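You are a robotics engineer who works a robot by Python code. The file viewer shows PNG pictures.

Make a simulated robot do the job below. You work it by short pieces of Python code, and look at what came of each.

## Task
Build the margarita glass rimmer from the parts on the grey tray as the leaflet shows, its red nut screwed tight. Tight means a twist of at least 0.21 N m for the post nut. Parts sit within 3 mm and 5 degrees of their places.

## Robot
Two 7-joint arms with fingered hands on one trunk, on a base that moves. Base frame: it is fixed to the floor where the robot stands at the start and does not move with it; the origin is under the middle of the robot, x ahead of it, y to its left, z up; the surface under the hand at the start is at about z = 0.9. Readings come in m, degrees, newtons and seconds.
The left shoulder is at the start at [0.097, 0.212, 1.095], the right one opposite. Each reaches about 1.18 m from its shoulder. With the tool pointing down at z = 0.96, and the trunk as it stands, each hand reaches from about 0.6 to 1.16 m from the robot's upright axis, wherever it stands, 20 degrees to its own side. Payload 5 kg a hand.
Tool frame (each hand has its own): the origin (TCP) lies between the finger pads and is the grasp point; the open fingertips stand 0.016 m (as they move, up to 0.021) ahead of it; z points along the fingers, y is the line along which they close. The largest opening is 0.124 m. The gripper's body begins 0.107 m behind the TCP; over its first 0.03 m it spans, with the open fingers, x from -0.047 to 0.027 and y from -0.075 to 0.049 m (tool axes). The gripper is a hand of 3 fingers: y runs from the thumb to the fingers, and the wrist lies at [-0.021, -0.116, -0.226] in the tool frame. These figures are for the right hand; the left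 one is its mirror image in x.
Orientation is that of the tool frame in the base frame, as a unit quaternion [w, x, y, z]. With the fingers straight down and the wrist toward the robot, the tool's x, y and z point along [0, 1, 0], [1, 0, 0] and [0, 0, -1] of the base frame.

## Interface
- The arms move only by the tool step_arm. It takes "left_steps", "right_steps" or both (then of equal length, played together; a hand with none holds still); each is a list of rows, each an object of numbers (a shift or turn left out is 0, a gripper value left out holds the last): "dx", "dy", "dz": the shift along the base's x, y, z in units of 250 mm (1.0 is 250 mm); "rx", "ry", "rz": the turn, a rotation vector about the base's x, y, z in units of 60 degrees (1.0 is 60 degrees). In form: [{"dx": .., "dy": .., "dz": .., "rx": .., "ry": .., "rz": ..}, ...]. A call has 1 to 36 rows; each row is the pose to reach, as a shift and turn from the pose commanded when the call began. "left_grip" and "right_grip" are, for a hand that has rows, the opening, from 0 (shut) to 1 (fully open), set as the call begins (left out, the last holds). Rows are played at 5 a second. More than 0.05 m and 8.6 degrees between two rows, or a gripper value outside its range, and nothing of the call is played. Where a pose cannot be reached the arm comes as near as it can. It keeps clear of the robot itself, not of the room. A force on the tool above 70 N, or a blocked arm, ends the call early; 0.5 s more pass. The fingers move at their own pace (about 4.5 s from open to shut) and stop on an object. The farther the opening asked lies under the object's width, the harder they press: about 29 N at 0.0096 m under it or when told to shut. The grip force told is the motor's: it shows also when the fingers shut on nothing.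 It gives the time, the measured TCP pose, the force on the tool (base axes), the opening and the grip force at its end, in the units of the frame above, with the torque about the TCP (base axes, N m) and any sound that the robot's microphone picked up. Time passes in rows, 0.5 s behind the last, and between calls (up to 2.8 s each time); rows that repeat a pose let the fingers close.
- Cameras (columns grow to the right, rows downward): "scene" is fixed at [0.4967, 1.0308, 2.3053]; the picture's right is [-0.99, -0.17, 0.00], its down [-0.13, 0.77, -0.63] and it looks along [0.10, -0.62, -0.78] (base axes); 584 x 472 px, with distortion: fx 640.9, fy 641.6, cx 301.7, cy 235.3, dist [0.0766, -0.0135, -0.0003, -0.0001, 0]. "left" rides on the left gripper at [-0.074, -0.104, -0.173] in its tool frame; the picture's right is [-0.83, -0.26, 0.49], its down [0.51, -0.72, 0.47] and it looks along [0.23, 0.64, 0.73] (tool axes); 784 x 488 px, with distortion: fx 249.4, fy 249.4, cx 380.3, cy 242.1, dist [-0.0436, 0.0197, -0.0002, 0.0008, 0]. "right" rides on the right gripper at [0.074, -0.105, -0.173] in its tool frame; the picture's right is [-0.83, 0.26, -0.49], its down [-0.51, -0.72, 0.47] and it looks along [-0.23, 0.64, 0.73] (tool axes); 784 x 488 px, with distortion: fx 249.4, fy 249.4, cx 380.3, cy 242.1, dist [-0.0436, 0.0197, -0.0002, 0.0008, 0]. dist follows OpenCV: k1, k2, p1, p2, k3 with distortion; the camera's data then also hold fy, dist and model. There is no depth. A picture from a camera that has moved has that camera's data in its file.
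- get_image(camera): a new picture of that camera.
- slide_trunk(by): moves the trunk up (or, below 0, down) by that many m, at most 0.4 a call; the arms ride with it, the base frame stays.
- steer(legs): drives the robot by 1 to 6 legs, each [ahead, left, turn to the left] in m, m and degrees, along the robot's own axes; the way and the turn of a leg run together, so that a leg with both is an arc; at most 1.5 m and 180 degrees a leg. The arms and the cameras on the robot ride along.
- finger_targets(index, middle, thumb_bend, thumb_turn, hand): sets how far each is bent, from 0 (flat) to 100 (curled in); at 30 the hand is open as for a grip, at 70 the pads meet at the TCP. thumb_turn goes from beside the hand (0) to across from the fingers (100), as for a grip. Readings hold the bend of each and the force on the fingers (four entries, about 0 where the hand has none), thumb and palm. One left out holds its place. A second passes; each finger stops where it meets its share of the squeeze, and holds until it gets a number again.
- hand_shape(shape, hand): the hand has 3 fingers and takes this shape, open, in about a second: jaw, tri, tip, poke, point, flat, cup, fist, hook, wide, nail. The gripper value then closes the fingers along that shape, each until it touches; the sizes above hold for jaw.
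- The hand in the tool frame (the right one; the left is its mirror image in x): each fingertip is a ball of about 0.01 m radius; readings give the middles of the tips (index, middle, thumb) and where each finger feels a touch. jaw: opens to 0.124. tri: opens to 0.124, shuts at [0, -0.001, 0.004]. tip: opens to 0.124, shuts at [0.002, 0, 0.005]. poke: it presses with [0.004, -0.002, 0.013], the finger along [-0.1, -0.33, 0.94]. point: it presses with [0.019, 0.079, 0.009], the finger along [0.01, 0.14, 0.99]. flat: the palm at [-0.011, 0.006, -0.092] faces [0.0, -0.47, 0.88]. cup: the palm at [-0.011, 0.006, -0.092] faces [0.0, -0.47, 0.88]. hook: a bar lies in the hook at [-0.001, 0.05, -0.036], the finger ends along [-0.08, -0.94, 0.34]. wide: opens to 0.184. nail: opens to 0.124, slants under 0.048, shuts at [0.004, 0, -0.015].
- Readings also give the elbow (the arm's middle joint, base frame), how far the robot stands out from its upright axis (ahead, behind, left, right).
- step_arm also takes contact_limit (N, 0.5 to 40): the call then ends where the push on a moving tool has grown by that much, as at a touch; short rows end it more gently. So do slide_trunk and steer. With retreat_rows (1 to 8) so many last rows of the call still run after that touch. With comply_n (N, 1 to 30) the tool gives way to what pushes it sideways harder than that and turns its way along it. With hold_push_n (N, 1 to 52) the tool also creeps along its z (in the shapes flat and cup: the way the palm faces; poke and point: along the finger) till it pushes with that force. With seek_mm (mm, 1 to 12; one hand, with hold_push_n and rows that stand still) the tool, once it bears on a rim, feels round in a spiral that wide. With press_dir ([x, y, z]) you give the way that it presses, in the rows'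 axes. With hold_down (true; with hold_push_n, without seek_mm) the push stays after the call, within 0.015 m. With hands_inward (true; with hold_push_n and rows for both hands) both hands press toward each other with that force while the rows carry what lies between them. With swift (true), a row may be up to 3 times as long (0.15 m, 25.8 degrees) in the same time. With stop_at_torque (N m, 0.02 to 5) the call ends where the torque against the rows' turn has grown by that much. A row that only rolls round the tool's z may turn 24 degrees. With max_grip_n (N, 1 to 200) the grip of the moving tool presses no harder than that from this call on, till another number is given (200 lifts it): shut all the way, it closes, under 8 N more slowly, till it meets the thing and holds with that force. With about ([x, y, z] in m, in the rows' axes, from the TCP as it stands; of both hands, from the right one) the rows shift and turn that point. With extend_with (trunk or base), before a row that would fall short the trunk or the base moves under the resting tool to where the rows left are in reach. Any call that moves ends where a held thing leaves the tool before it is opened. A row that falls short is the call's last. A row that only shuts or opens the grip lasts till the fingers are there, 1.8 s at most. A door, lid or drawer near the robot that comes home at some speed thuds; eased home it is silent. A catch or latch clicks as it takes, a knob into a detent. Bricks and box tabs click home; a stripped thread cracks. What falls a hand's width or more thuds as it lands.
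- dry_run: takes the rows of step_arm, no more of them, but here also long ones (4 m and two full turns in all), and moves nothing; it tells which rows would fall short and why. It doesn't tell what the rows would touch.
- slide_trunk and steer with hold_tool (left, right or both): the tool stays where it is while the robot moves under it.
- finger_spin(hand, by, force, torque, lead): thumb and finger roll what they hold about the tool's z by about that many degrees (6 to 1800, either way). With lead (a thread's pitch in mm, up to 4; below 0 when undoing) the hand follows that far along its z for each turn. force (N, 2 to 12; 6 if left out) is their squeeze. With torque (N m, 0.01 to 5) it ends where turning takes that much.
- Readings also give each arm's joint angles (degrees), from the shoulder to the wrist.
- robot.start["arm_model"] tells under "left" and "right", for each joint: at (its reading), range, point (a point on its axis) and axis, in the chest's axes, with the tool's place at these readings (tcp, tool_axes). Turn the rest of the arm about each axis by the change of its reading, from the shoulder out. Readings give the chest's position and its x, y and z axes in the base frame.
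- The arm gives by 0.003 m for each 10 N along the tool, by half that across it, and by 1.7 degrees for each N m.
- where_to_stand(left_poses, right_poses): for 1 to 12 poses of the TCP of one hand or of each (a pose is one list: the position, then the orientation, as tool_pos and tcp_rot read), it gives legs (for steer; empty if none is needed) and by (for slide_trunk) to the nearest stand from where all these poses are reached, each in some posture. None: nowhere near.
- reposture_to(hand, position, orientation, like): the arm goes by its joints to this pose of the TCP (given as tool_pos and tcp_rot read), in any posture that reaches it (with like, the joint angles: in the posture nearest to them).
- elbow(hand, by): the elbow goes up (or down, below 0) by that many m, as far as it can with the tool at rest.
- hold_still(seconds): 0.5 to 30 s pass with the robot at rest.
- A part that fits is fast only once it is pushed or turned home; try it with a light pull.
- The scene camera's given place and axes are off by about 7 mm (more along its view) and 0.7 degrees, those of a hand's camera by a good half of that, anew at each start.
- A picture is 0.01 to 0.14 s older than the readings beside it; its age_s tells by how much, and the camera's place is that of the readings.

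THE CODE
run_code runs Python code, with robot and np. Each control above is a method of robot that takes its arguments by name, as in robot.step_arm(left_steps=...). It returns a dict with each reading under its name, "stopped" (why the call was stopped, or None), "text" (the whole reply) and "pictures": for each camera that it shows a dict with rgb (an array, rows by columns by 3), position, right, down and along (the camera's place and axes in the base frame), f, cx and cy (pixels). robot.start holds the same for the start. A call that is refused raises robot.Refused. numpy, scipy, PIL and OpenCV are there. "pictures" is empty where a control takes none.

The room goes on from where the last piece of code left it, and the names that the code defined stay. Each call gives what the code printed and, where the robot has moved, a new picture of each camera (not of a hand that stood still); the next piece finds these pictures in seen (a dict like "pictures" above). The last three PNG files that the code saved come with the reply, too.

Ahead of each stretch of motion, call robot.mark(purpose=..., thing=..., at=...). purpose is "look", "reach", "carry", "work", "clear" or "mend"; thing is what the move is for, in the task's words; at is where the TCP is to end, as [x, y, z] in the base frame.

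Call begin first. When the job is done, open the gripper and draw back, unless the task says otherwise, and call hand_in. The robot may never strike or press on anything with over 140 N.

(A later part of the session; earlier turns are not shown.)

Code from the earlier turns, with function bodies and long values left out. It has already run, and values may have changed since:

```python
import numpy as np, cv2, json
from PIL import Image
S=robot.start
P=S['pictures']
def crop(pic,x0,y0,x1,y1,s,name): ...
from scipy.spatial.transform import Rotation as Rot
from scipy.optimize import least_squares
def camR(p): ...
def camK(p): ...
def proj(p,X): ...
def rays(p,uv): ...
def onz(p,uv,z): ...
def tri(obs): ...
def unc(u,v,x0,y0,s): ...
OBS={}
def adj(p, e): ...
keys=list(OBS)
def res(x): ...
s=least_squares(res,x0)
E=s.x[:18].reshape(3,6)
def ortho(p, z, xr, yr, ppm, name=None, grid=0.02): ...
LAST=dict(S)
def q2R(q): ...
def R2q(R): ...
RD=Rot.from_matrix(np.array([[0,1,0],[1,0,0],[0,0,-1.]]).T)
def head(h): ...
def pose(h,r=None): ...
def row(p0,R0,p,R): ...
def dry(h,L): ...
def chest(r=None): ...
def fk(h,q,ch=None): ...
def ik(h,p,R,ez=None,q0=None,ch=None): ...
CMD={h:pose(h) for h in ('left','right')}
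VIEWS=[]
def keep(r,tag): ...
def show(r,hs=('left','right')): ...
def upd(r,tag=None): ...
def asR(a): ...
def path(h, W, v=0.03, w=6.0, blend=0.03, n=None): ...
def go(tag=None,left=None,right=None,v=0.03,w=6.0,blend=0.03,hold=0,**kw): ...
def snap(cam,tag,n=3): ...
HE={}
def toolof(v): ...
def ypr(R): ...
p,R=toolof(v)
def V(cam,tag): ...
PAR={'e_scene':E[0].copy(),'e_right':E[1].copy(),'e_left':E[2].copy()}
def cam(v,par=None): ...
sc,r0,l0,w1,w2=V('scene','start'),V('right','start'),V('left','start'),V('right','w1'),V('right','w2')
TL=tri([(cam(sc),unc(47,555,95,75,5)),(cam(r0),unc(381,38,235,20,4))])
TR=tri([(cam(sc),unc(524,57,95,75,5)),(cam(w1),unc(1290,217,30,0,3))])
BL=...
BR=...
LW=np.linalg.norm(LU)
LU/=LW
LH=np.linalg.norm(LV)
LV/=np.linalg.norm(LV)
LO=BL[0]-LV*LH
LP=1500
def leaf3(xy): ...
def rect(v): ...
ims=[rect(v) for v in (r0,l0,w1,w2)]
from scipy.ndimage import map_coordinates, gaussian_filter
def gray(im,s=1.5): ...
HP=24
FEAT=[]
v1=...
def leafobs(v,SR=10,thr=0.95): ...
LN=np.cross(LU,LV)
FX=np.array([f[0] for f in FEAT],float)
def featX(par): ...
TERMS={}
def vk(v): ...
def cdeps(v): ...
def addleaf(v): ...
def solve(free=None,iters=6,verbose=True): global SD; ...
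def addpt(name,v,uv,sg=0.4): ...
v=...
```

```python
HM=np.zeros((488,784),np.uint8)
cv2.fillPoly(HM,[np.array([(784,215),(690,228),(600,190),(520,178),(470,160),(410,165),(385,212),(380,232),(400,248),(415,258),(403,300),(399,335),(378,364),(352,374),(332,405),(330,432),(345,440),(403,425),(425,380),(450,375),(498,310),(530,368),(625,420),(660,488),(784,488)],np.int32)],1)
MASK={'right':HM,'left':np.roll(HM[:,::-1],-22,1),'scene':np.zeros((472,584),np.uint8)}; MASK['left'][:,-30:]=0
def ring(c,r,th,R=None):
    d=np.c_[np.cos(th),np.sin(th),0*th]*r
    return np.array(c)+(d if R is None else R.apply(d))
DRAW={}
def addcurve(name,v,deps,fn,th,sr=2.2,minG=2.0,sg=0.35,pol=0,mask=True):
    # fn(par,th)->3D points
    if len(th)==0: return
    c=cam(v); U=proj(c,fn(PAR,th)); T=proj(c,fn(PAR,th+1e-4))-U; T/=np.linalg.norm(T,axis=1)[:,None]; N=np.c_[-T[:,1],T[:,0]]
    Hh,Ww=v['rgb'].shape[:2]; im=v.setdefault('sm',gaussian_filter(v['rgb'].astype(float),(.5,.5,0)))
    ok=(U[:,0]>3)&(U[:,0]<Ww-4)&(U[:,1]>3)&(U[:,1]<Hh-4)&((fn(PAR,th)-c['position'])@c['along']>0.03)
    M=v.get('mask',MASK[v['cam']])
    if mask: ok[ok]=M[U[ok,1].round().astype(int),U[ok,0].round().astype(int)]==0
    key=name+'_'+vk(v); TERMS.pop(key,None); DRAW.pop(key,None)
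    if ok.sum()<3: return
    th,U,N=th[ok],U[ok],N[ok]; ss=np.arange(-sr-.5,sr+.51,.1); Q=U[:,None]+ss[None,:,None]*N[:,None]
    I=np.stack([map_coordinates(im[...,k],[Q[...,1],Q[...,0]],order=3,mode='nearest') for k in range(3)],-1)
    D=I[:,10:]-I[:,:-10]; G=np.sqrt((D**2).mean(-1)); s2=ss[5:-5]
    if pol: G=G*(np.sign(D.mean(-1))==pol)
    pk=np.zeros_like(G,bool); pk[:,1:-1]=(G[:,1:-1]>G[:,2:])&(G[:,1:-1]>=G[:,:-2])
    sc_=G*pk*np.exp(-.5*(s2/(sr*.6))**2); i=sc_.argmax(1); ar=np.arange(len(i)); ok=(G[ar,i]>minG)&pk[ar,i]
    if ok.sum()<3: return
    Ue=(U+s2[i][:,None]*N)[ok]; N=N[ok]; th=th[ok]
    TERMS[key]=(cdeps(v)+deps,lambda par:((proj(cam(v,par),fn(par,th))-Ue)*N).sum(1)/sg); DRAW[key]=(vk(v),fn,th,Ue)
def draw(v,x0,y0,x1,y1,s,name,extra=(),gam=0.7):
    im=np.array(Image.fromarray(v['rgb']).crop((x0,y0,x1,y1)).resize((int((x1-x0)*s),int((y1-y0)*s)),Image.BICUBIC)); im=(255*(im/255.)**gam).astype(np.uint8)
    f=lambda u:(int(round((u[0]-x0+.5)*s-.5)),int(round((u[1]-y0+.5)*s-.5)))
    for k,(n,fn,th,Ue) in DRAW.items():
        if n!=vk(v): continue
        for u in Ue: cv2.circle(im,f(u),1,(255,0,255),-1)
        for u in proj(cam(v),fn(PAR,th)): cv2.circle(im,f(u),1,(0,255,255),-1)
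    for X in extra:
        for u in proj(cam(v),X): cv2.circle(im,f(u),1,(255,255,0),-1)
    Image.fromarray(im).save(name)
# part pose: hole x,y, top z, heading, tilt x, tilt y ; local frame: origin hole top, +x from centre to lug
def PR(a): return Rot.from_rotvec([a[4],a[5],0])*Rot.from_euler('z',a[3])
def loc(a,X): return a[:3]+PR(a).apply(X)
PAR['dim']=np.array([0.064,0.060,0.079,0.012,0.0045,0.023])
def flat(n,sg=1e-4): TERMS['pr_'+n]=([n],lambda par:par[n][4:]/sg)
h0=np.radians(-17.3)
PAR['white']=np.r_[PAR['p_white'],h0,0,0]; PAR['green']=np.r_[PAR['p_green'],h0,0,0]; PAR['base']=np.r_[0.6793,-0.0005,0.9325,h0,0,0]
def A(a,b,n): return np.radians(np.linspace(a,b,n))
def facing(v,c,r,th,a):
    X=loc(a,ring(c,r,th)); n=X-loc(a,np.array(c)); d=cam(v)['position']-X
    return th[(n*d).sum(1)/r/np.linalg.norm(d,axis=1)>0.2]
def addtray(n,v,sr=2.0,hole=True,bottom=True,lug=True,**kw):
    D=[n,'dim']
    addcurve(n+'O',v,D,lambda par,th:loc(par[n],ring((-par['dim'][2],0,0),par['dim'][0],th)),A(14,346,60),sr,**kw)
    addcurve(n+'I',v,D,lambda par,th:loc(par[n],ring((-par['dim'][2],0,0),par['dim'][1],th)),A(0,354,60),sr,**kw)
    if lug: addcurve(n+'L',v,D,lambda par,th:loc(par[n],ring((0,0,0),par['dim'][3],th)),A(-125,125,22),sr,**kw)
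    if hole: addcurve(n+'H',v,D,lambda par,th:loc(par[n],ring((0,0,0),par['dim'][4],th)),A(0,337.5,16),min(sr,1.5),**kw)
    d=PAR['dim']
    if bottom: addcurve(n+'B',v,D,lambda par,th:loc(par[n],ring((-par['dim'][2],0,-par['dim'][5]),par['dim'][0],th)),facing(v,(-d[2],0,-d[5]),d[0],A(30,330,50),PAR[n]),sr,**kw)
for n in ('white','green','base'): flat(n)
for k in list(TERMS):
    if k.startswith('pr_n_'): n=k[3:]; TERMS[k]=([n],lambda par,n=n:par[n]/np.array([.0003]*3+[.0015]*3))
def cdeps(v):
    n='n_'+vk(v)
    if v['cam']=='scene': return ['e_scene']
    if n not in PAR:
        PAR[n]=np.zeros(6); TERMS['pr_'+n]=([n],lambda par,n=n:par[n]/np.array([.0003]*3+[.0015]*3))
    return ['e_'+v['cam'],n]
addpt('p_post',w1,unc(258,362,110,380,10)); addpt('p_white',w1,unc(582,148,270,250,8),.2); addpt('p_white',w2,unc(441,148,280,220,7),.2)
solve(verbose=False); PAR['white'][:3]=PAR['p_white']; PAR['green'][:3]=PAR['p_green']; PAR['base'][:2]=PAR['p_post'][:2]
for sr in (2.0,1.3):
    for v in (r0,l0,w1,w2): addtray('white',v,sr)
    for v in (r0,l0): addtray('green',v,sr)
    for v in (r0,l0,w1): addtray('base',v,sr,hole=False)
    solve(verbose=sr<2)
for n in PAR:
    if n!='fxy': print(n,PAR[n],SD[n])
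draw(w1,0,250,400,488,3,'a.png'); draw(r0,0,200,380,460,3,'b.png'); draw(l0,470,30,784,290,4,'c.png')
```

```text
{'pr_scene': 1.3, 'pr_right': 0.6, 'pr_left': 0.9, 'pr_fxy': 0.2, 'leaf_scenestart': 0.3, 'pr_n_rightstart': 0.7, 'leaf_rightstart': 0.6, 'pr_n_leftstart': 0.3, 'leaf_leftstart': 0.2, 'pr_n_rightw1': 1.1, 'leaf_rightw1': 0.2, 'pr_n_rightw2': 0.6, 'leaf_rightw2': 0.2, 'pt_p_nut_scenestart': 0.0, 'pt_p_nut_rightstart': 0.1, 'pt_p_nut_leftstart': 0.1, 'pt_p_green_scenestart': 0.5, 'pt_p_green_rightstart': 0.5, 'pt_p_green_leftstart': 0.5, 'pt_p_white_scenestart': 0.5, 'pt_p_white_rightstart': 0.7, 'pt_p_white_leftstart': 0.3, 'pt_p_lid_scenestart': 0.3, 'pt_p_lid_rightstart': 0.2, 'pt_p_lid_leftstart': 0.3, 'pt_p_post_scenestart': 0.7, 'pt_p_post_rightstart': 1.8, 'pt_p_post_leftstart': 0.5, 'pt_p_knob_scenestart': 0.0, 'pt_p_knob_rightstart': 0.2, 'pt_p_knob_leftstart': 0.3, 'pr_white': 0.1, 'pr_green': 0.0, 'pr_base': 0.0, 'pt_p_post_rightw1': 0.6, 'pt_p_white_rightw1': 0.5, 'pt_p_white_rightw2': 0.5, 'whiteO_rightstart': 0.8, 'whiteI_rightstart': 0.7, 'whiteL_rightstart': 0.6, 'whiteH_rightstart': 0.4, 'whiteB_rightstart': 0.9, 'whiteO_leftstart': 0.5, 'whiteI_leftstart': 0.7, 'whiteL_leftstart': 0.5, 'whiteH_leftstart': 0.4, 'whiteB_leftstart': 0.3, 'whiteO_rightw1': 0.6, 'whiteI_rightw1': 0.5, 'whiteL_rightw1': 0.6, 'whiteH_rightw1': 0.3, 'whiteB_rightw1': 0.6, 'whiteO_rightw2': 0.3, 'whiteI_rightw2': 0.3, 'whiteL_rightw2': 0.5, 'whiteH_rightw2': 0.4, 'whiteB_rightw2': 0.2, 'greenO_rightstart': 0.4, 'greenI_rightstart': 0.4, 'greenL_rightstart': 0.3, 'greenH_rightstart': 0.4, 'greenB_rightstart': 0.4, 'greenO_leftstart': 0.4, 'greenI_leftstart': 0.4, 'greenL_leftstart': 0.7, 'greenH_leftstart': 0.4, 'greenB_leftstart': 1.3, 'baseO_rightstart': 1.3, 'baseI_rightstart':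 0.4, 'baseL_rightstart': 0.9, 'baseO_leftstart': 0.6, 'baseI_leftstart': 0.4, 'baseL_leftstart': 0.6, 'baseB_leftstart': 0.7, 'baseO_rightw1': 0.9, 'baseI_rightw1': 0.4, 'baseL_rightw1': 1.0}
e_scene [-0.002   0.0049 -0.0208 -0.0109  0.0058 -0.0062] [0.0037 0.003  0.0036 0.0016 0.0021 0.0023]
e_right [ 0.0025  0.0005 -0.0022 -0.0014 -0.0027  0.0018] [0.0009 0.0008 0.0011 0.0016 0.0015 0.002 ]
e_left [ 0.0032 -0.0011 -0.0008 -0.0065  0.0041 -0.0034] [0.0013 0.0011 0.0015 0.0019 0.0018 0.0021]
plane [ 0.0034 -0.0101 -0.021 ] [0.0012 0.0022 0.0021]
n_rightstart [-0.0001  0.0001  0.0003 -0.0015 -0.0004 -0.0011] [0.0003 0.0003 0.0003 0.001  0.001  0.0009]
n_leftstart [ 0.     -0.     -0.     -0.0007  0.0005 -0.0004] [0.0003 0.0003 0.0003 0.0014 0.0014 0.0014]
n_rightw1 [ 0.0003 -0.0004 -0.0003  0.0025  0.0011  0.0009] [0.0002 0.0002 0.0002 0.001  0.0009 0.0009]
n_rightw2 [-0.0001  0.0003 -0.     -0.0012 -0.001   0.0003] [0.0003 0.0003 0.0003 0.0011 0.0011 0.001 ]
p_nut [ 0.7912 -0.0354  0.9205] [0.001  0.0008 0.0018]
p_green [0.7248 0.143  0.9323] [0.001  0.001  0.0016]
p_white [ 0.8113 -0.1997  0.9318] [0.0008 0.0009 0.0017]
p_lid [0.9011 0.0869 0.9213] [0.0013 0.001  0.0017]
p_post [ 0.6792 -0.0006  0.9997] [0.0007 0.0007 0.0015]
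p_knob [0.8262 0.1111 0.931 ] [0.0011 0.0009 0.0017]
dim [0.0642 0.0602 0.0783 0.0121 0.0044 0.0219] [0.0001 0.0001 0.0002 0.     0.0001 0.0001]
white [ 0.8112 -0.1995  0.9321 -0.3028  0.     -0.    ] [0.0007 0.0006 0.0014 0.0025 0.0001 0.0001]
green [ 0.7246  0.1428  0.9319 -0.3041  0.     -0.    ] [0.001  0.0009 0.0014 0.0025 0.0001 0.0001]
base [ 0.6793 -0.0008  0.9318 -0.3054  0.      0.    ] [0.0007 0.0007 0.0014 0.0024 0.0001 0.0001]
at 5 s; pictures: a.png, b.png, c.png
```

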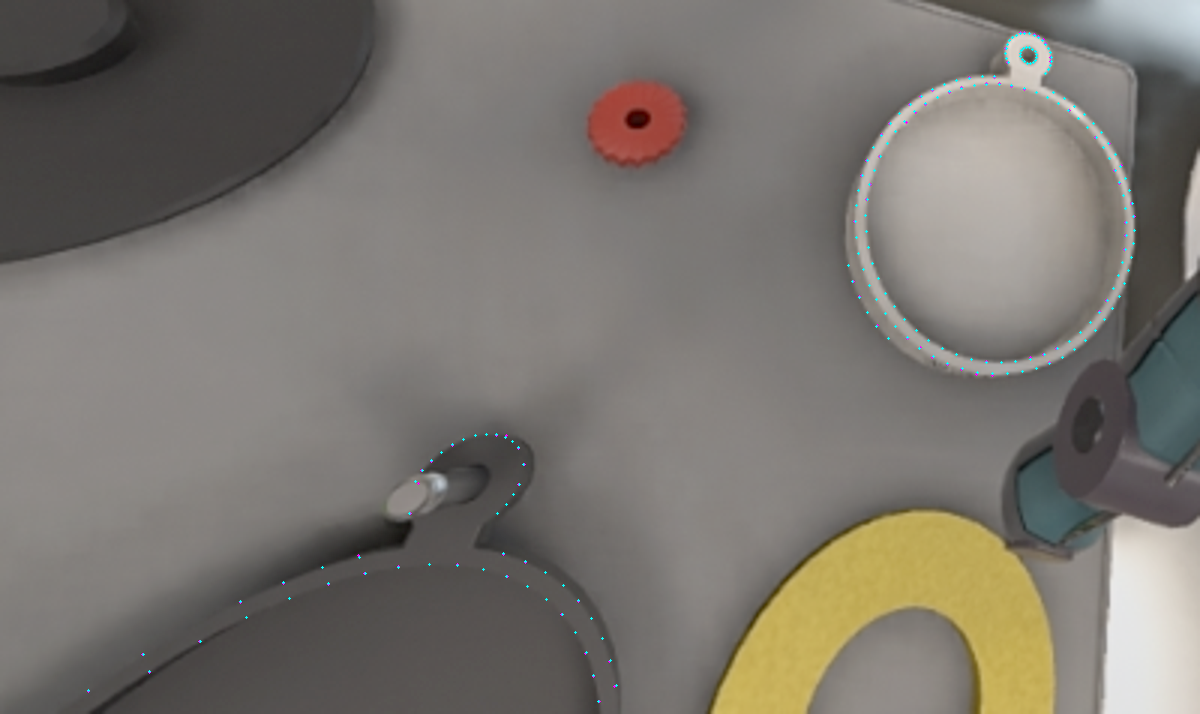

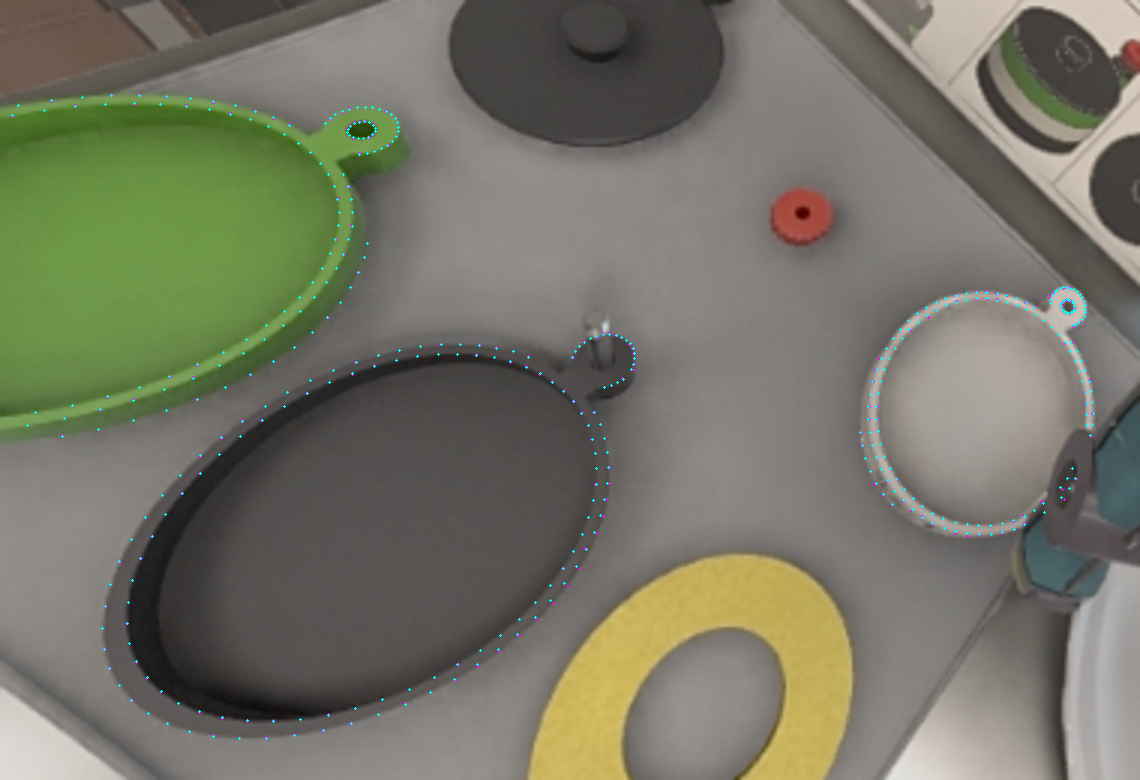

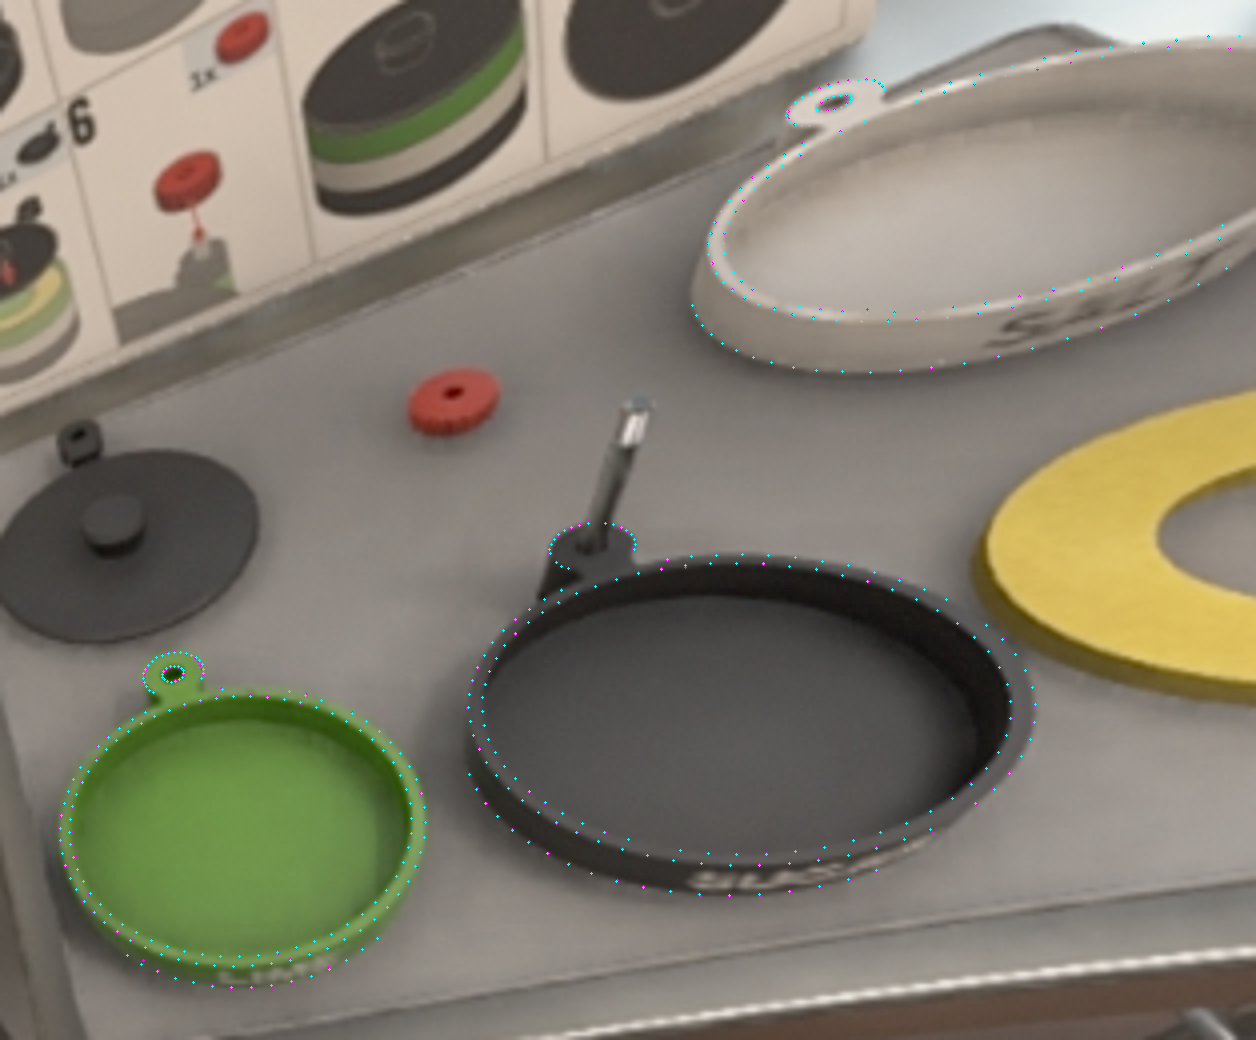

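```python
TERMS['pr_dim']=(['dim'],lambda par:(par['dim']-np.array([.064,.060,.078,.012,.0045,.022]))/np.array([1e-4,1e-4,1e-4,1e-3,1e-3,1e-4]))
solve(verbose=False); print(PAR['white'],PAR['base'],PAR['p_post'],PAR['dim'],PAR['e_right'])
cW=loc(PAR['white'],[-PAR['dim'][2],0,0]); g=cW+head(-54).apply([0.002,0.0008,0]); g[2]=cW[2]-0.005; print(g)
robot.mark(purpose='reach',thing='white tray',at=g.tolist())
r=go(right=[(g+[0,0,0.025],-54),(g,-54)],v=0.015,hold=1)
v,_=snap('right','w3'); p,R=toolof(v); print(p,ypr(R))
crop(v,240,160,460,450,4,'a.png')
```

```text
[ 0.8109 -0.1994  0.933  -0.3023  0.     -0.    ] [ 0.6793 -0.0013  0.9326 -0.305   0.      0.    ] [ 0.6791 -0.0011  1.0004] [0.064  0.0601 0.078  0.012  0.0044 0.0219] [ 0.0028  0.0005 -0.0019 -0.0011 -0.0028  0.0015]
[ 0.7385 -0.1757  0.928 ]
t 6.7 stopped None
right [ 0.7405 -0.1766  0.9287] ypr [-53.75  -0.04  -0.25] F [0.2, 0.6, -0.2] T [0.0, -0.03, 0.01] gap 0.1583 g 0.0 ff [0.1, 0.1, 0.0, 0.1, 0.0, 0.1] tips [[0.0087, 0.0877, -0.007], [-0.0158, 0.0884, -0.007], [0.0007, -0.0904, -0.0079]] [23.0, 23.0, 0.0, 100.0]
   right joints allow a turn about the tool's z of [60.0, -280.0]
[ 0.7388 -0.1758  0.9279] [-53.71  -0.1   -0.18]
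at 7 s; pictures: scene, right, a.png
```

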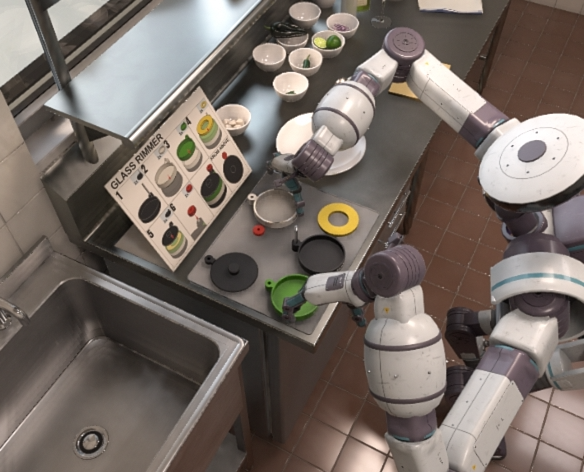

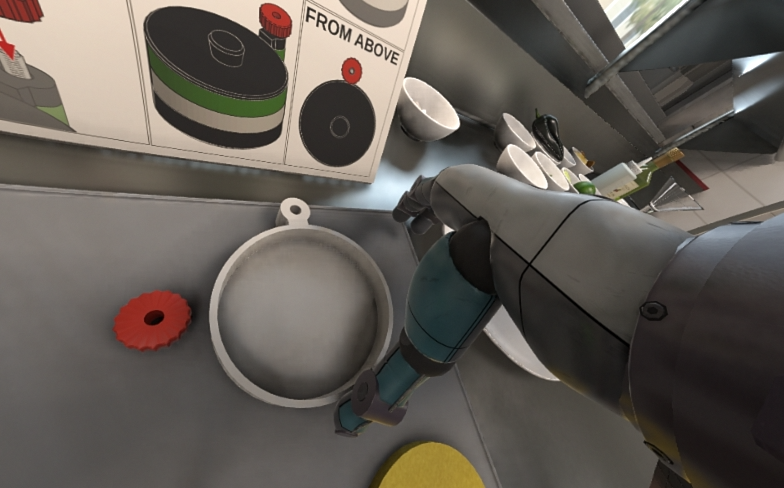

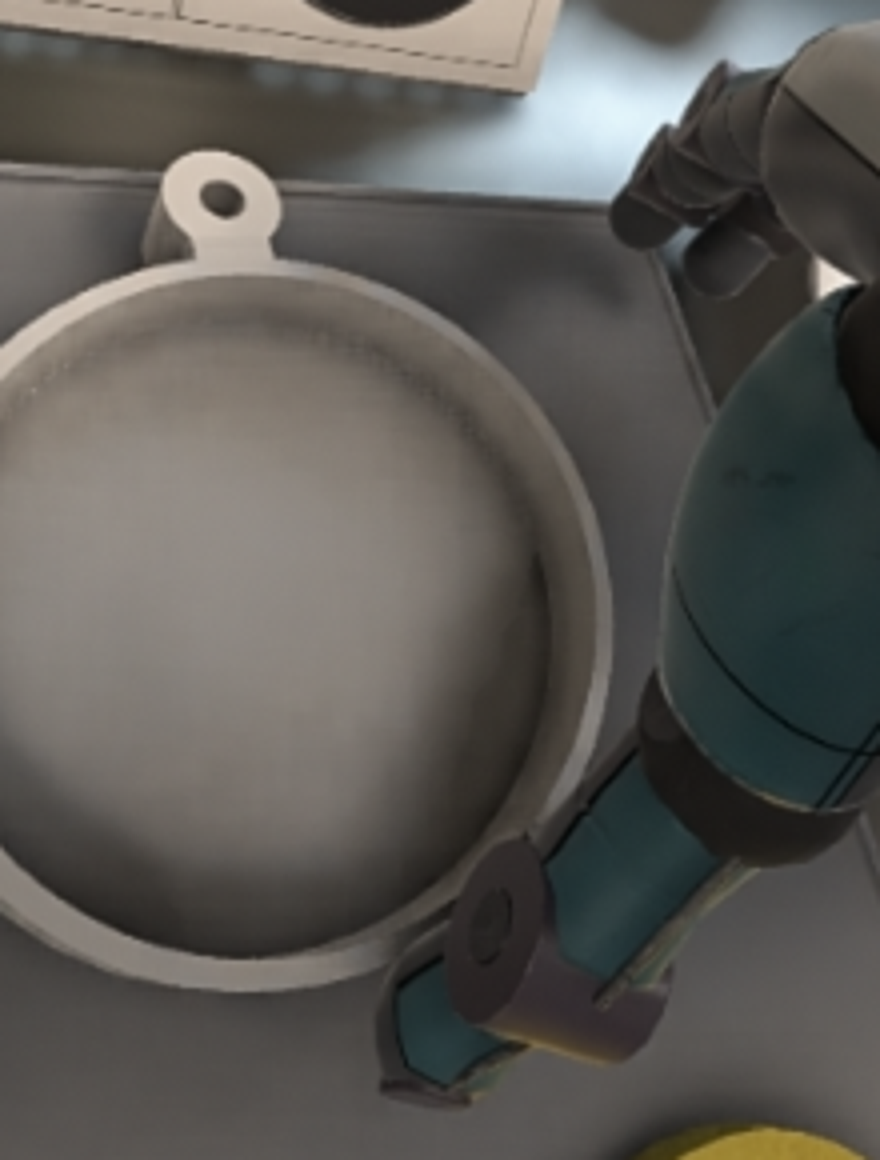

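```python
print(r['text'])
for t in ('w1','w2','w3'): print(t,V('right',t)['r']['right_joint angles'],V('right',t)['r']['right_elbow'],V('right',t)['r']['chest position'])
w3=v
print(onz(cam(w3),[unc(222,199,240,160,4),(300,315)],0.9328), onz(cam(w3),[(154,318)],0.921))
s3,_=snap('scene','w3')
crop(s3,200,110,390,290,6,'a.png')
p,R=toolof(w3)
tips=[p+R.apply(t) for t in LAST['right_fingertips']]
draw(w3,180,160,480,460,3.5,'b.png',extra=[ring(t,0.01,A(0,360,30)) for t in tips]+[ring(cW,0.064,A(0,360,90))])
```

```text
t: 6.7
left_tool_pos: [0.5547, 0.3531, 1.1616]
left_tcp_rot: [0.001, 0.707, 0.708, 0.0]
left_wrist_force: [0.6, 0.3, 0.1]
left_ft_torque: [-0.02, 0.03, 0.03]
left_finger_gap: 0.1238
left_grasp_force: 0.1
left_shape: jaw
left_bend: [30.0, 30.0, 30.0, 97.0]
left_finger forces: [0.1, 0.0, 0.0, 0.0, 0.1, 0.0]
left_fingertips: [[-0.009, 0.0709, 0.004], [0.016, 0.071, 0.0053], [0.0, -0.0728, 0.0021]]
left_joint angles: [107.2, 65.3, -20.0, 126.5, 82.8, -115.2, 46.5]
left_elbow: [0.3067, 0.6439, 1.0604]
right_tool_pos: [0.7405, -0.1766, 0.9287]
right_tcp_rot: [0.001, 0.95, 0.311, -0.002]
right_wrist_force: [0.2, 0.6, -0.2]
right_ft_torque: [0.0, -0.03, 0.01]
right_finger_gap: 0.1583
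right_grasp_force: 0.0
right_shape: wide
right_bend: [23.0, 23.0, 0.0, 100.0]
right_finger forces: [0.1, 0.1, 0.0, 0.1, 0.0, 0.1]
right_fingertips: [[0.0087, 0.0877, -0.007], [-0.0158, 0.0884, -0.007], [0.0007, -0.0904, -0.0079]]
right_joint angles: [143.5, 40.3, -104.1, 112.4, 70.6, -103.4, 121.7]
right_elbow: [0.4711, -0.4933, 1.2045]
right joints allow a turn about the tool's z of: [60.0, -280.0]
trunk travel left (down, up): [-0.284, 0.28]
robot x, y, heading: [0.0003, -0.0002, -0.0]
stands out: [0.815, 0.296, 0.737, 0.578]
chest position: [0.0798, -0.0004, 1.1045]
chest axes: [[0.8113, 0.0, -0.5846], [0.0, 1.0, 0.0], [0.5846, 0.0, 0.8113]]
w1 [135.0, 42.8, -74.8, 112.7, 66.4, -112.6, 91.6] [0.4633, -0.5106, 1.165] [0.081, 0.0002, 1.1066]
w2 [144.3, 40.1, -98.2, 111.0, 72.7, -108.4, 118.5] [0.4662, -0.491, 1.2149] [0.0811, 0.0002, 1.1061]
w3 [143.5, 40.3, -104.1, 112.4, 70.6, -103.4, 121.7] [0.4711, -0.4933, 1.2045] [0.0798, -0.0004, 1.1045]
[[ 0.8323 -0.1409  0.9328]
 [ 0.7531 -0.1059  0.9328]] [[ 0.7907 -0.0367  0.921 ]]
at 7 s; pictures: a.png, b.png
```

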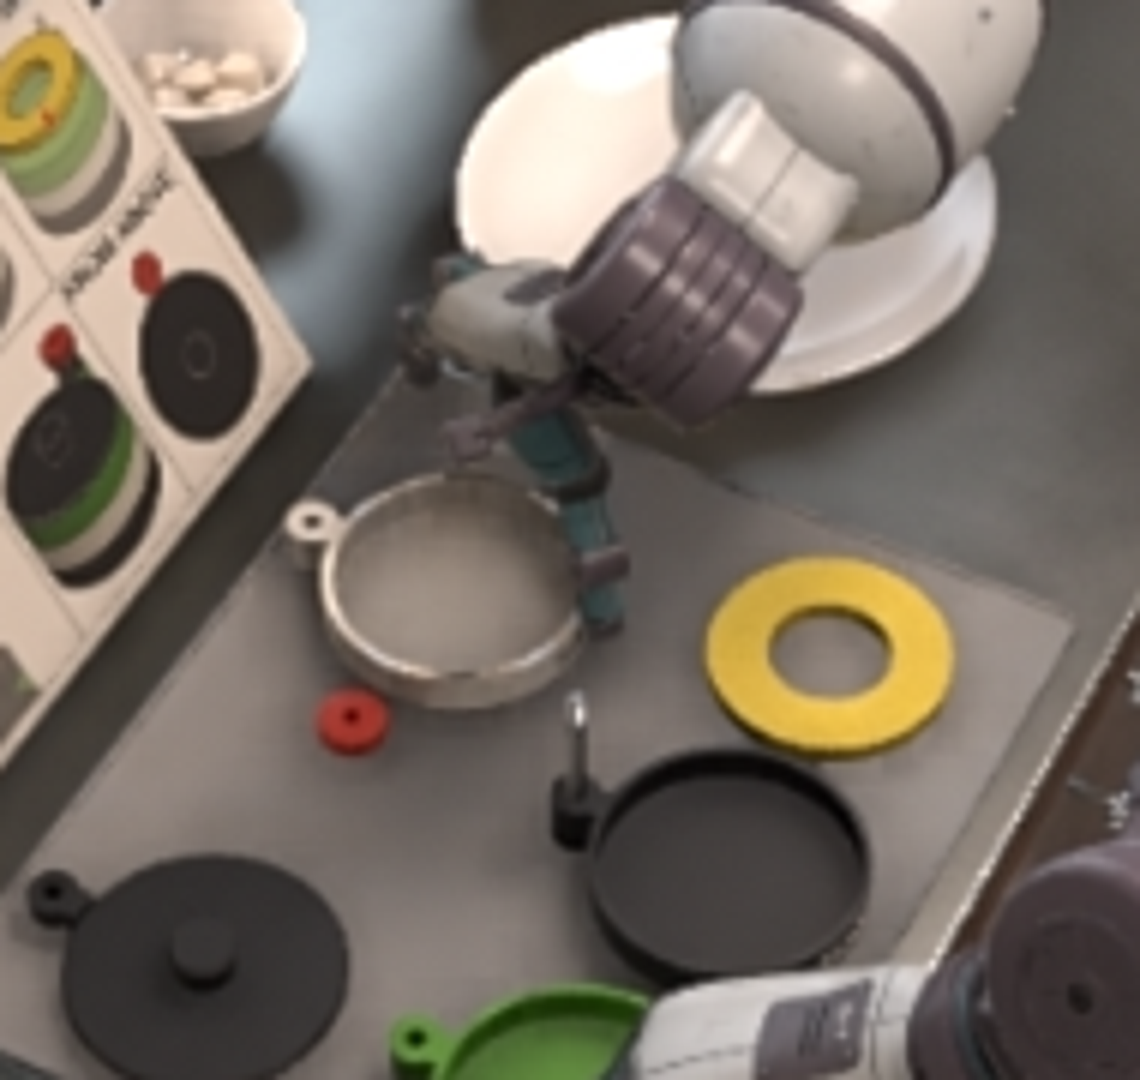

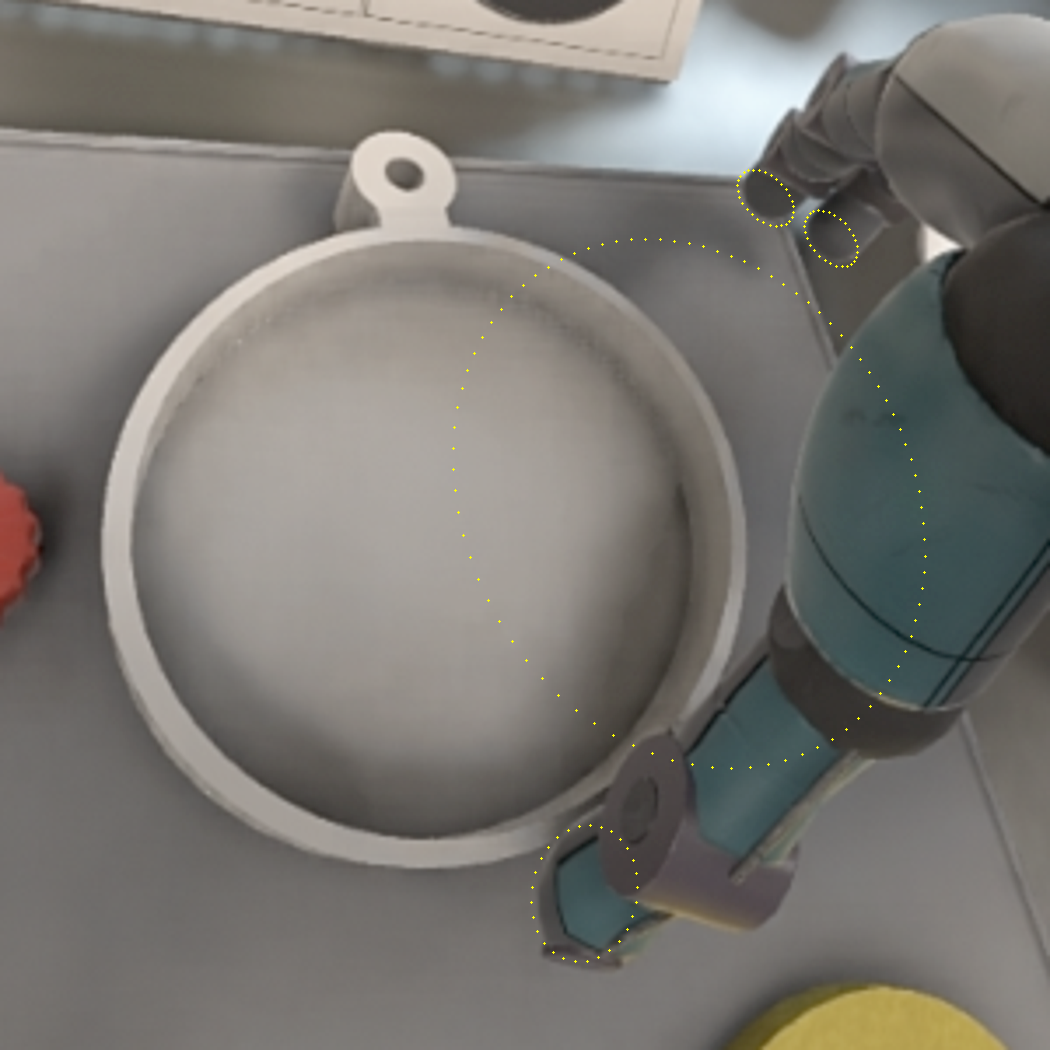

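```python
addleaf(w3)
rim=[unc(u,v_,180,160,3.5) for u,v_ in [(103,540),(420,868),(745,560),(560,258),(200,318),(205,790)]]
X=onz(cam(w3),rim,0.9328); c=least_squares(lambda c:np.linalg.norm(X[:,:2]-c,axis=1)-0.064,X[:,:2].mean(0)); print(c.x,c.fun)
hl=onz(cam(w3),[unc(222,199,240,160,4)],0.9328)[0]
PAR['white2']=np.r_[hl,np.arctan2(hl[1]-c.x[1],hl[0]-c.x[0]),0,0]; flat('white2')
TERMS['pr_samez']=(['white','white2','green','base'],lambda par:np.array([par[n][2]-par['base'][2] for n in ('white','white2','green')])/1e-4)
# nut: x,y,top z, Rout, Rhole
PAR['nut']=np.r_[PAR['p_nut'],0.016,0.004]
def addnut(n,v,sr=1.5,**kw): addcurve(n+'H',v,[n],lambda par,th:ring(par[n][:3],par[n][4],th),A(0,340,18),sr,**kw)
addpt('p_nut',w3,(154,318),1);addpt('p_nut',w2,(176,332),1); solve(verbose=False); PAR['nut'][:3]=PAR['p_nut']
for sr in (2,1.3):
    addtray('white2',w3,sr)
    for v in (r0,l0,w1,w2,w3): addnut('nut',v,sr)
    solve(verbose=False)
for n in ('e_right','e_left','white2','base','green','nut','p_post','n_rightw3'): print(n,PAR[n],SD[n])
cW=loc(PAR['white2'],[-PAR['dim'][2],0,0]); print(cW,np.degrees(PAR['white2'][3]),[np.linalg.norm((t-cW)[:2]) for t in tips],tips)
draw(w3,100,160,480,460,3,'a.png')
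```

```text
rightw3 6 leaf points
[ 0.7563 -0.1201] [-0.0001 -0.0002  0.      0.0004 -0.0002  0.0007]
e_right [ 0.0031  0.0007 -0.0021 -0.0018 -0.0032  0.0009] [0.0008 0.0007 0.001  0.0014 0.0014 0.0018]
e_left [ 0.0044 -0.0025 -0.0012 -0.0076  0.0041 -0.0032] [0.0011 0.0009 0.0014 0.0018 0.0018 0.0021]
white2 [ 0.8314 -0.14    0.9332 -0.2628  0.     -0.    ] [0.0006 0.0006 0.0013 0.0025 0.0001 0.0001]
base [ 0.6788 -0.0015  0.9332 -0.3049  0.      0.    ] [0.0007 0.0005 0.0013 0.0024 0.0001 0.0001]
green [ 0.7239  0.1416  0.9332 -0.3039  0.      0.    ] [0.0009 0.0006 0.0013 0.0025 0.0001 0.0001]
nut [ 0.7903 -0.0363  0.9212  0.016   0.0042] [ 0.0006  0.0005  0.0013 10.      0.    ]
p_post [ 0.6787 -0.0013  1.0008] [0.0007 0.0005 0.0014]
n_rightw3 [-0.0003  0.0002  0.0001 -0.0006 -0.0007 -0.0014] [0.0002 0.0002 0.0002 0.001  0.0011 0.0009]
[ 0.7561 -0.1197  0.9332] -15.057371363515955 [np.float64(0.12850125864170547), np.float64(0.13845198941601394), np.float64(0.07236109761042663)] [array([ 0.7977, -0.2413,  0.935 ]), array([ 0.7783, -0.2564,  0.9351]), array([ 0.6858, -0.1025,  0.9356])]
at 7 s; pictures: a.png
```

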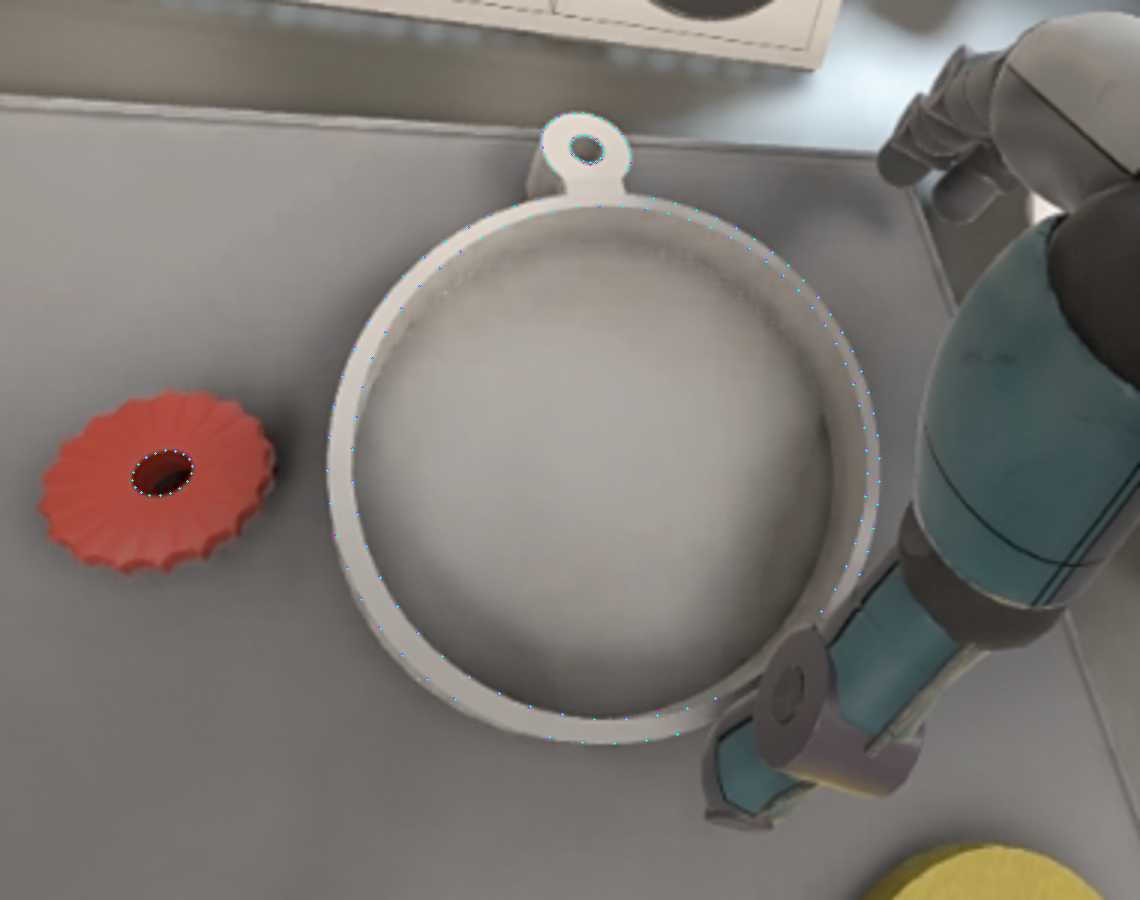

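```python
g=cW+head(-52).apply([0.002,0.0008,0]); g[2]=cW[2]-0.005; print(g)
robot.mark(purpose='mend',thing='white tray',at=g.tolist())
r=go(right=[(CMD['right'][0]+[-0.005,0.026,0.004],-53),(g,-52)],v=0.015,hold=1)
w4,_=snap('right','w4'); p,R=toolof(w4); print(p,ypr(R))
draw(w4,180,160,480,460,3.5,'b.png',extra=[ring(cW,0.064,A(0,360,90)),ring(PAR['white2'][:3],0.012,A(0,360,30))])
```

```text
[ 0.7582 -0.1191  0.9282]
t 8.8 stopped None
right [ 0.759  -0.1195  0.9298] ypr [-51.83   0.33  -0.25] F [-0.3, 0.4, 0.1] T [0.02, 0.02, -0.02] gap 0.1583 g 0.1 ff [0.1, 0.0, 0.0, 0.0, 0.0, 0.0] tips [[0.0087, 0.0877, -0.007], [-0.0158, 0.0884, -0.007], [0.0007, -0.0904, -0.0079]] [23.0, 23.0, 0.0, 100.0]
   right joints allow a turn about the tool's z of [80.0, -270.0]
[ 0.7579 -0.1192  0.9277] [-51.83   0.34  -0.05]
at 9 s; pictures: scene, right, b.png
```

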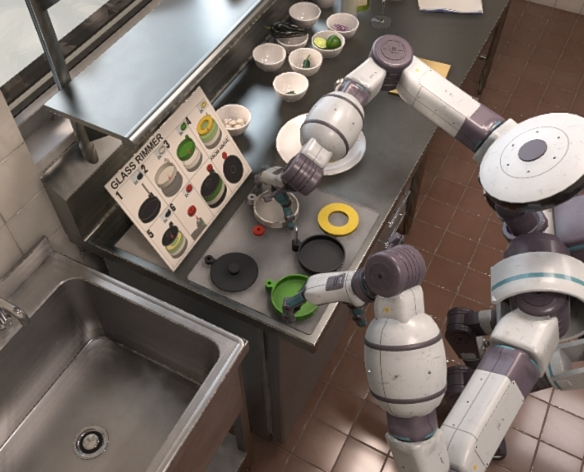

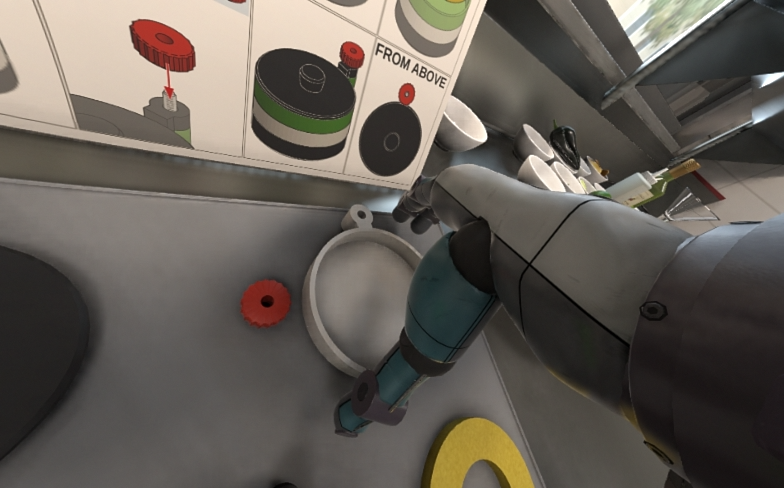

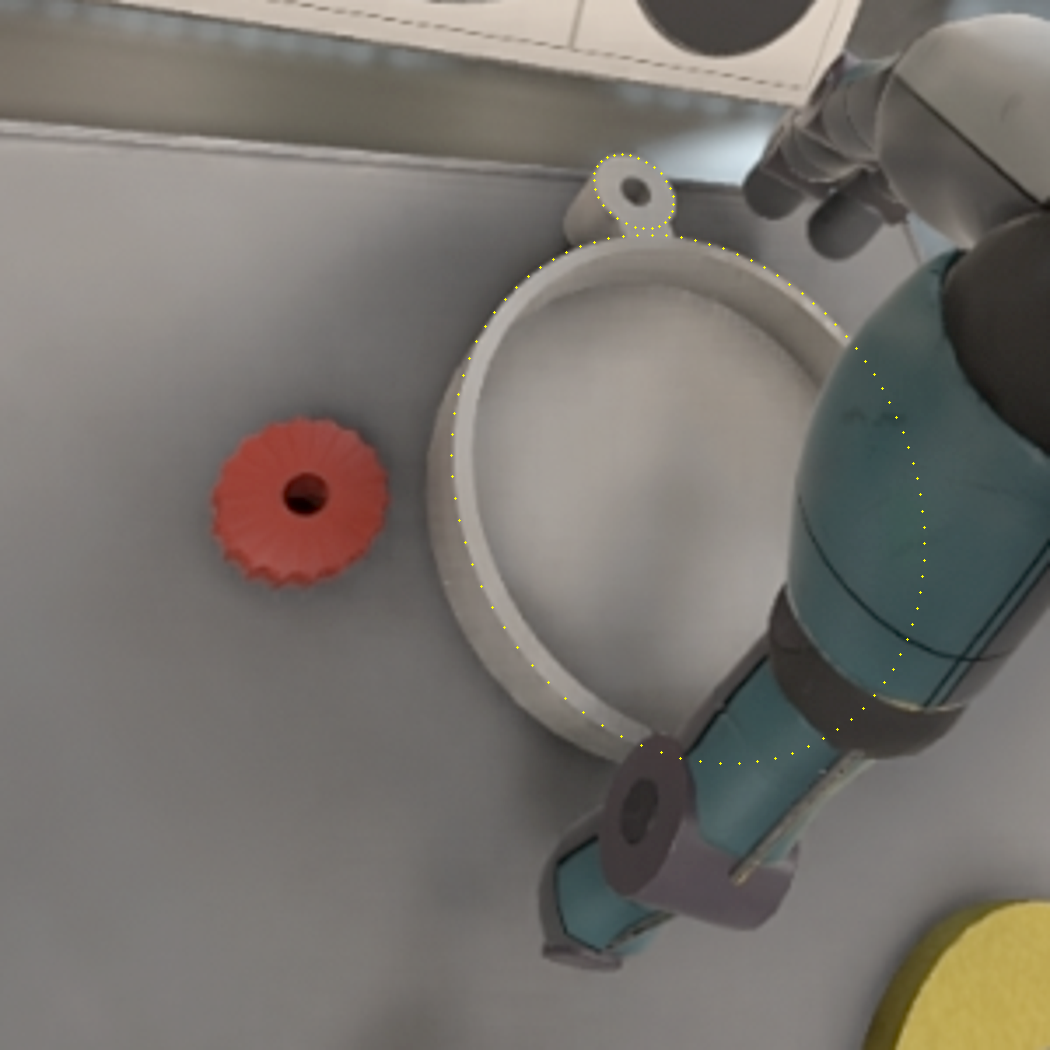

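```python
addleaf(w4); addtray('white2',w4,1.5); addnut('nut',w4); solve(verbose=False)
def grip(h,gv,n=1,**kw):
    r=upd(robot.step_arm(**{h+'_steps':[{}]*n if False else [dict(dx=0.)]*n,h+'_grip':gv},**kw)); show(r,[h]); return r
robot.mark(purpose='reach',thing='white tray',at=g.tolist())
r=grip('right',0.6,max_grip_n=20)
w5,_=snap('right','w5'); p,R=toolof(w5); print(p,ypr(R))
def fitheld(name,init,v,fn=None,srs=(2.5,1.5,1.2),more=()):
    PAR[name]=np.array(init,float)
    for sr in srs:
        for u in (v,)+tuple(more): (fn or addtray)(name,u,sr)
        solve([name],verbose=False)
    a=PAR[name]; p,R=toolof(v)
    print(name,a[:3],np.degrees(a[3:]).round(2),'sd',SD[name],'hole in tool',R.inv().apply(a[:3]-p))
    print({k:round(float(np.sqrt(np.mean(f(PAR)**2))),1) for k,(d_,f) in TERMS.items() if name in d_})
    return a
addleaf(w5); addnut('nut',w5); solve(verbose=False)
fitheld('wh5',PAR['white2'],w5); print(PAR['white2'])
draw(w5,260,180,460,420,4.5,'b.png')
```

```text
rightw4 14 leaf points
t 10.6 stopped None
right [ 0.76   -0.1209  0.9305] ypr [-52.08   0.04  -0.11] F [1.6, -1.0, 2.6] T [-0.14, -0.2, 0.02] gap 0.1235 g 19.7 ff [13.7, 7.8, 0.1, 0.0, 18.5, 0.1] tips [[0.0082, 0.0697, 0.0039], [-0.0162, 0.0672, 0.0045], [-0.0002, -0.0745, 0.001]] [31.0, 33.0, 36.0, 97.0]
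   left_mean force [-0.09, 0.04, -0.09]
   right_mean force [-0.01, 0.13, 0.41]
   right_touch [[0.009, 0.0606, -0.0009], [-0.0143, 0.0607, 0.0046], [0.0006, -0.0656, -0.0023]]
   right joints allow a turn about the tool's z of [80.0, -270.0]
[ 0.7582 -0.1192  0.9305] [-51.89   0.12  -0.01]
rightw5 14 leaf points
wh5 [ 0.8305 -0.1386  0.9339] [-15.     0.09   0.46] sd [0.0002 0.0003 0.0004 0.0018 0.0038 0.0077] hole in tool [ 0.0448  0.0599 -0.0036]
{'wh5O_rightw5': 0.7, 'wh5I_rightw5': 0.5, 'wh5L_rightw5': 0.3, 'wh5H_rightw5': 0.3, 'wh5B_rightw5': 0.4}
[ 0.8312 -0.1394  0.9338 -0.26    0.     -0.    ]
at 11 s; pictures: scene, right, b.png
```

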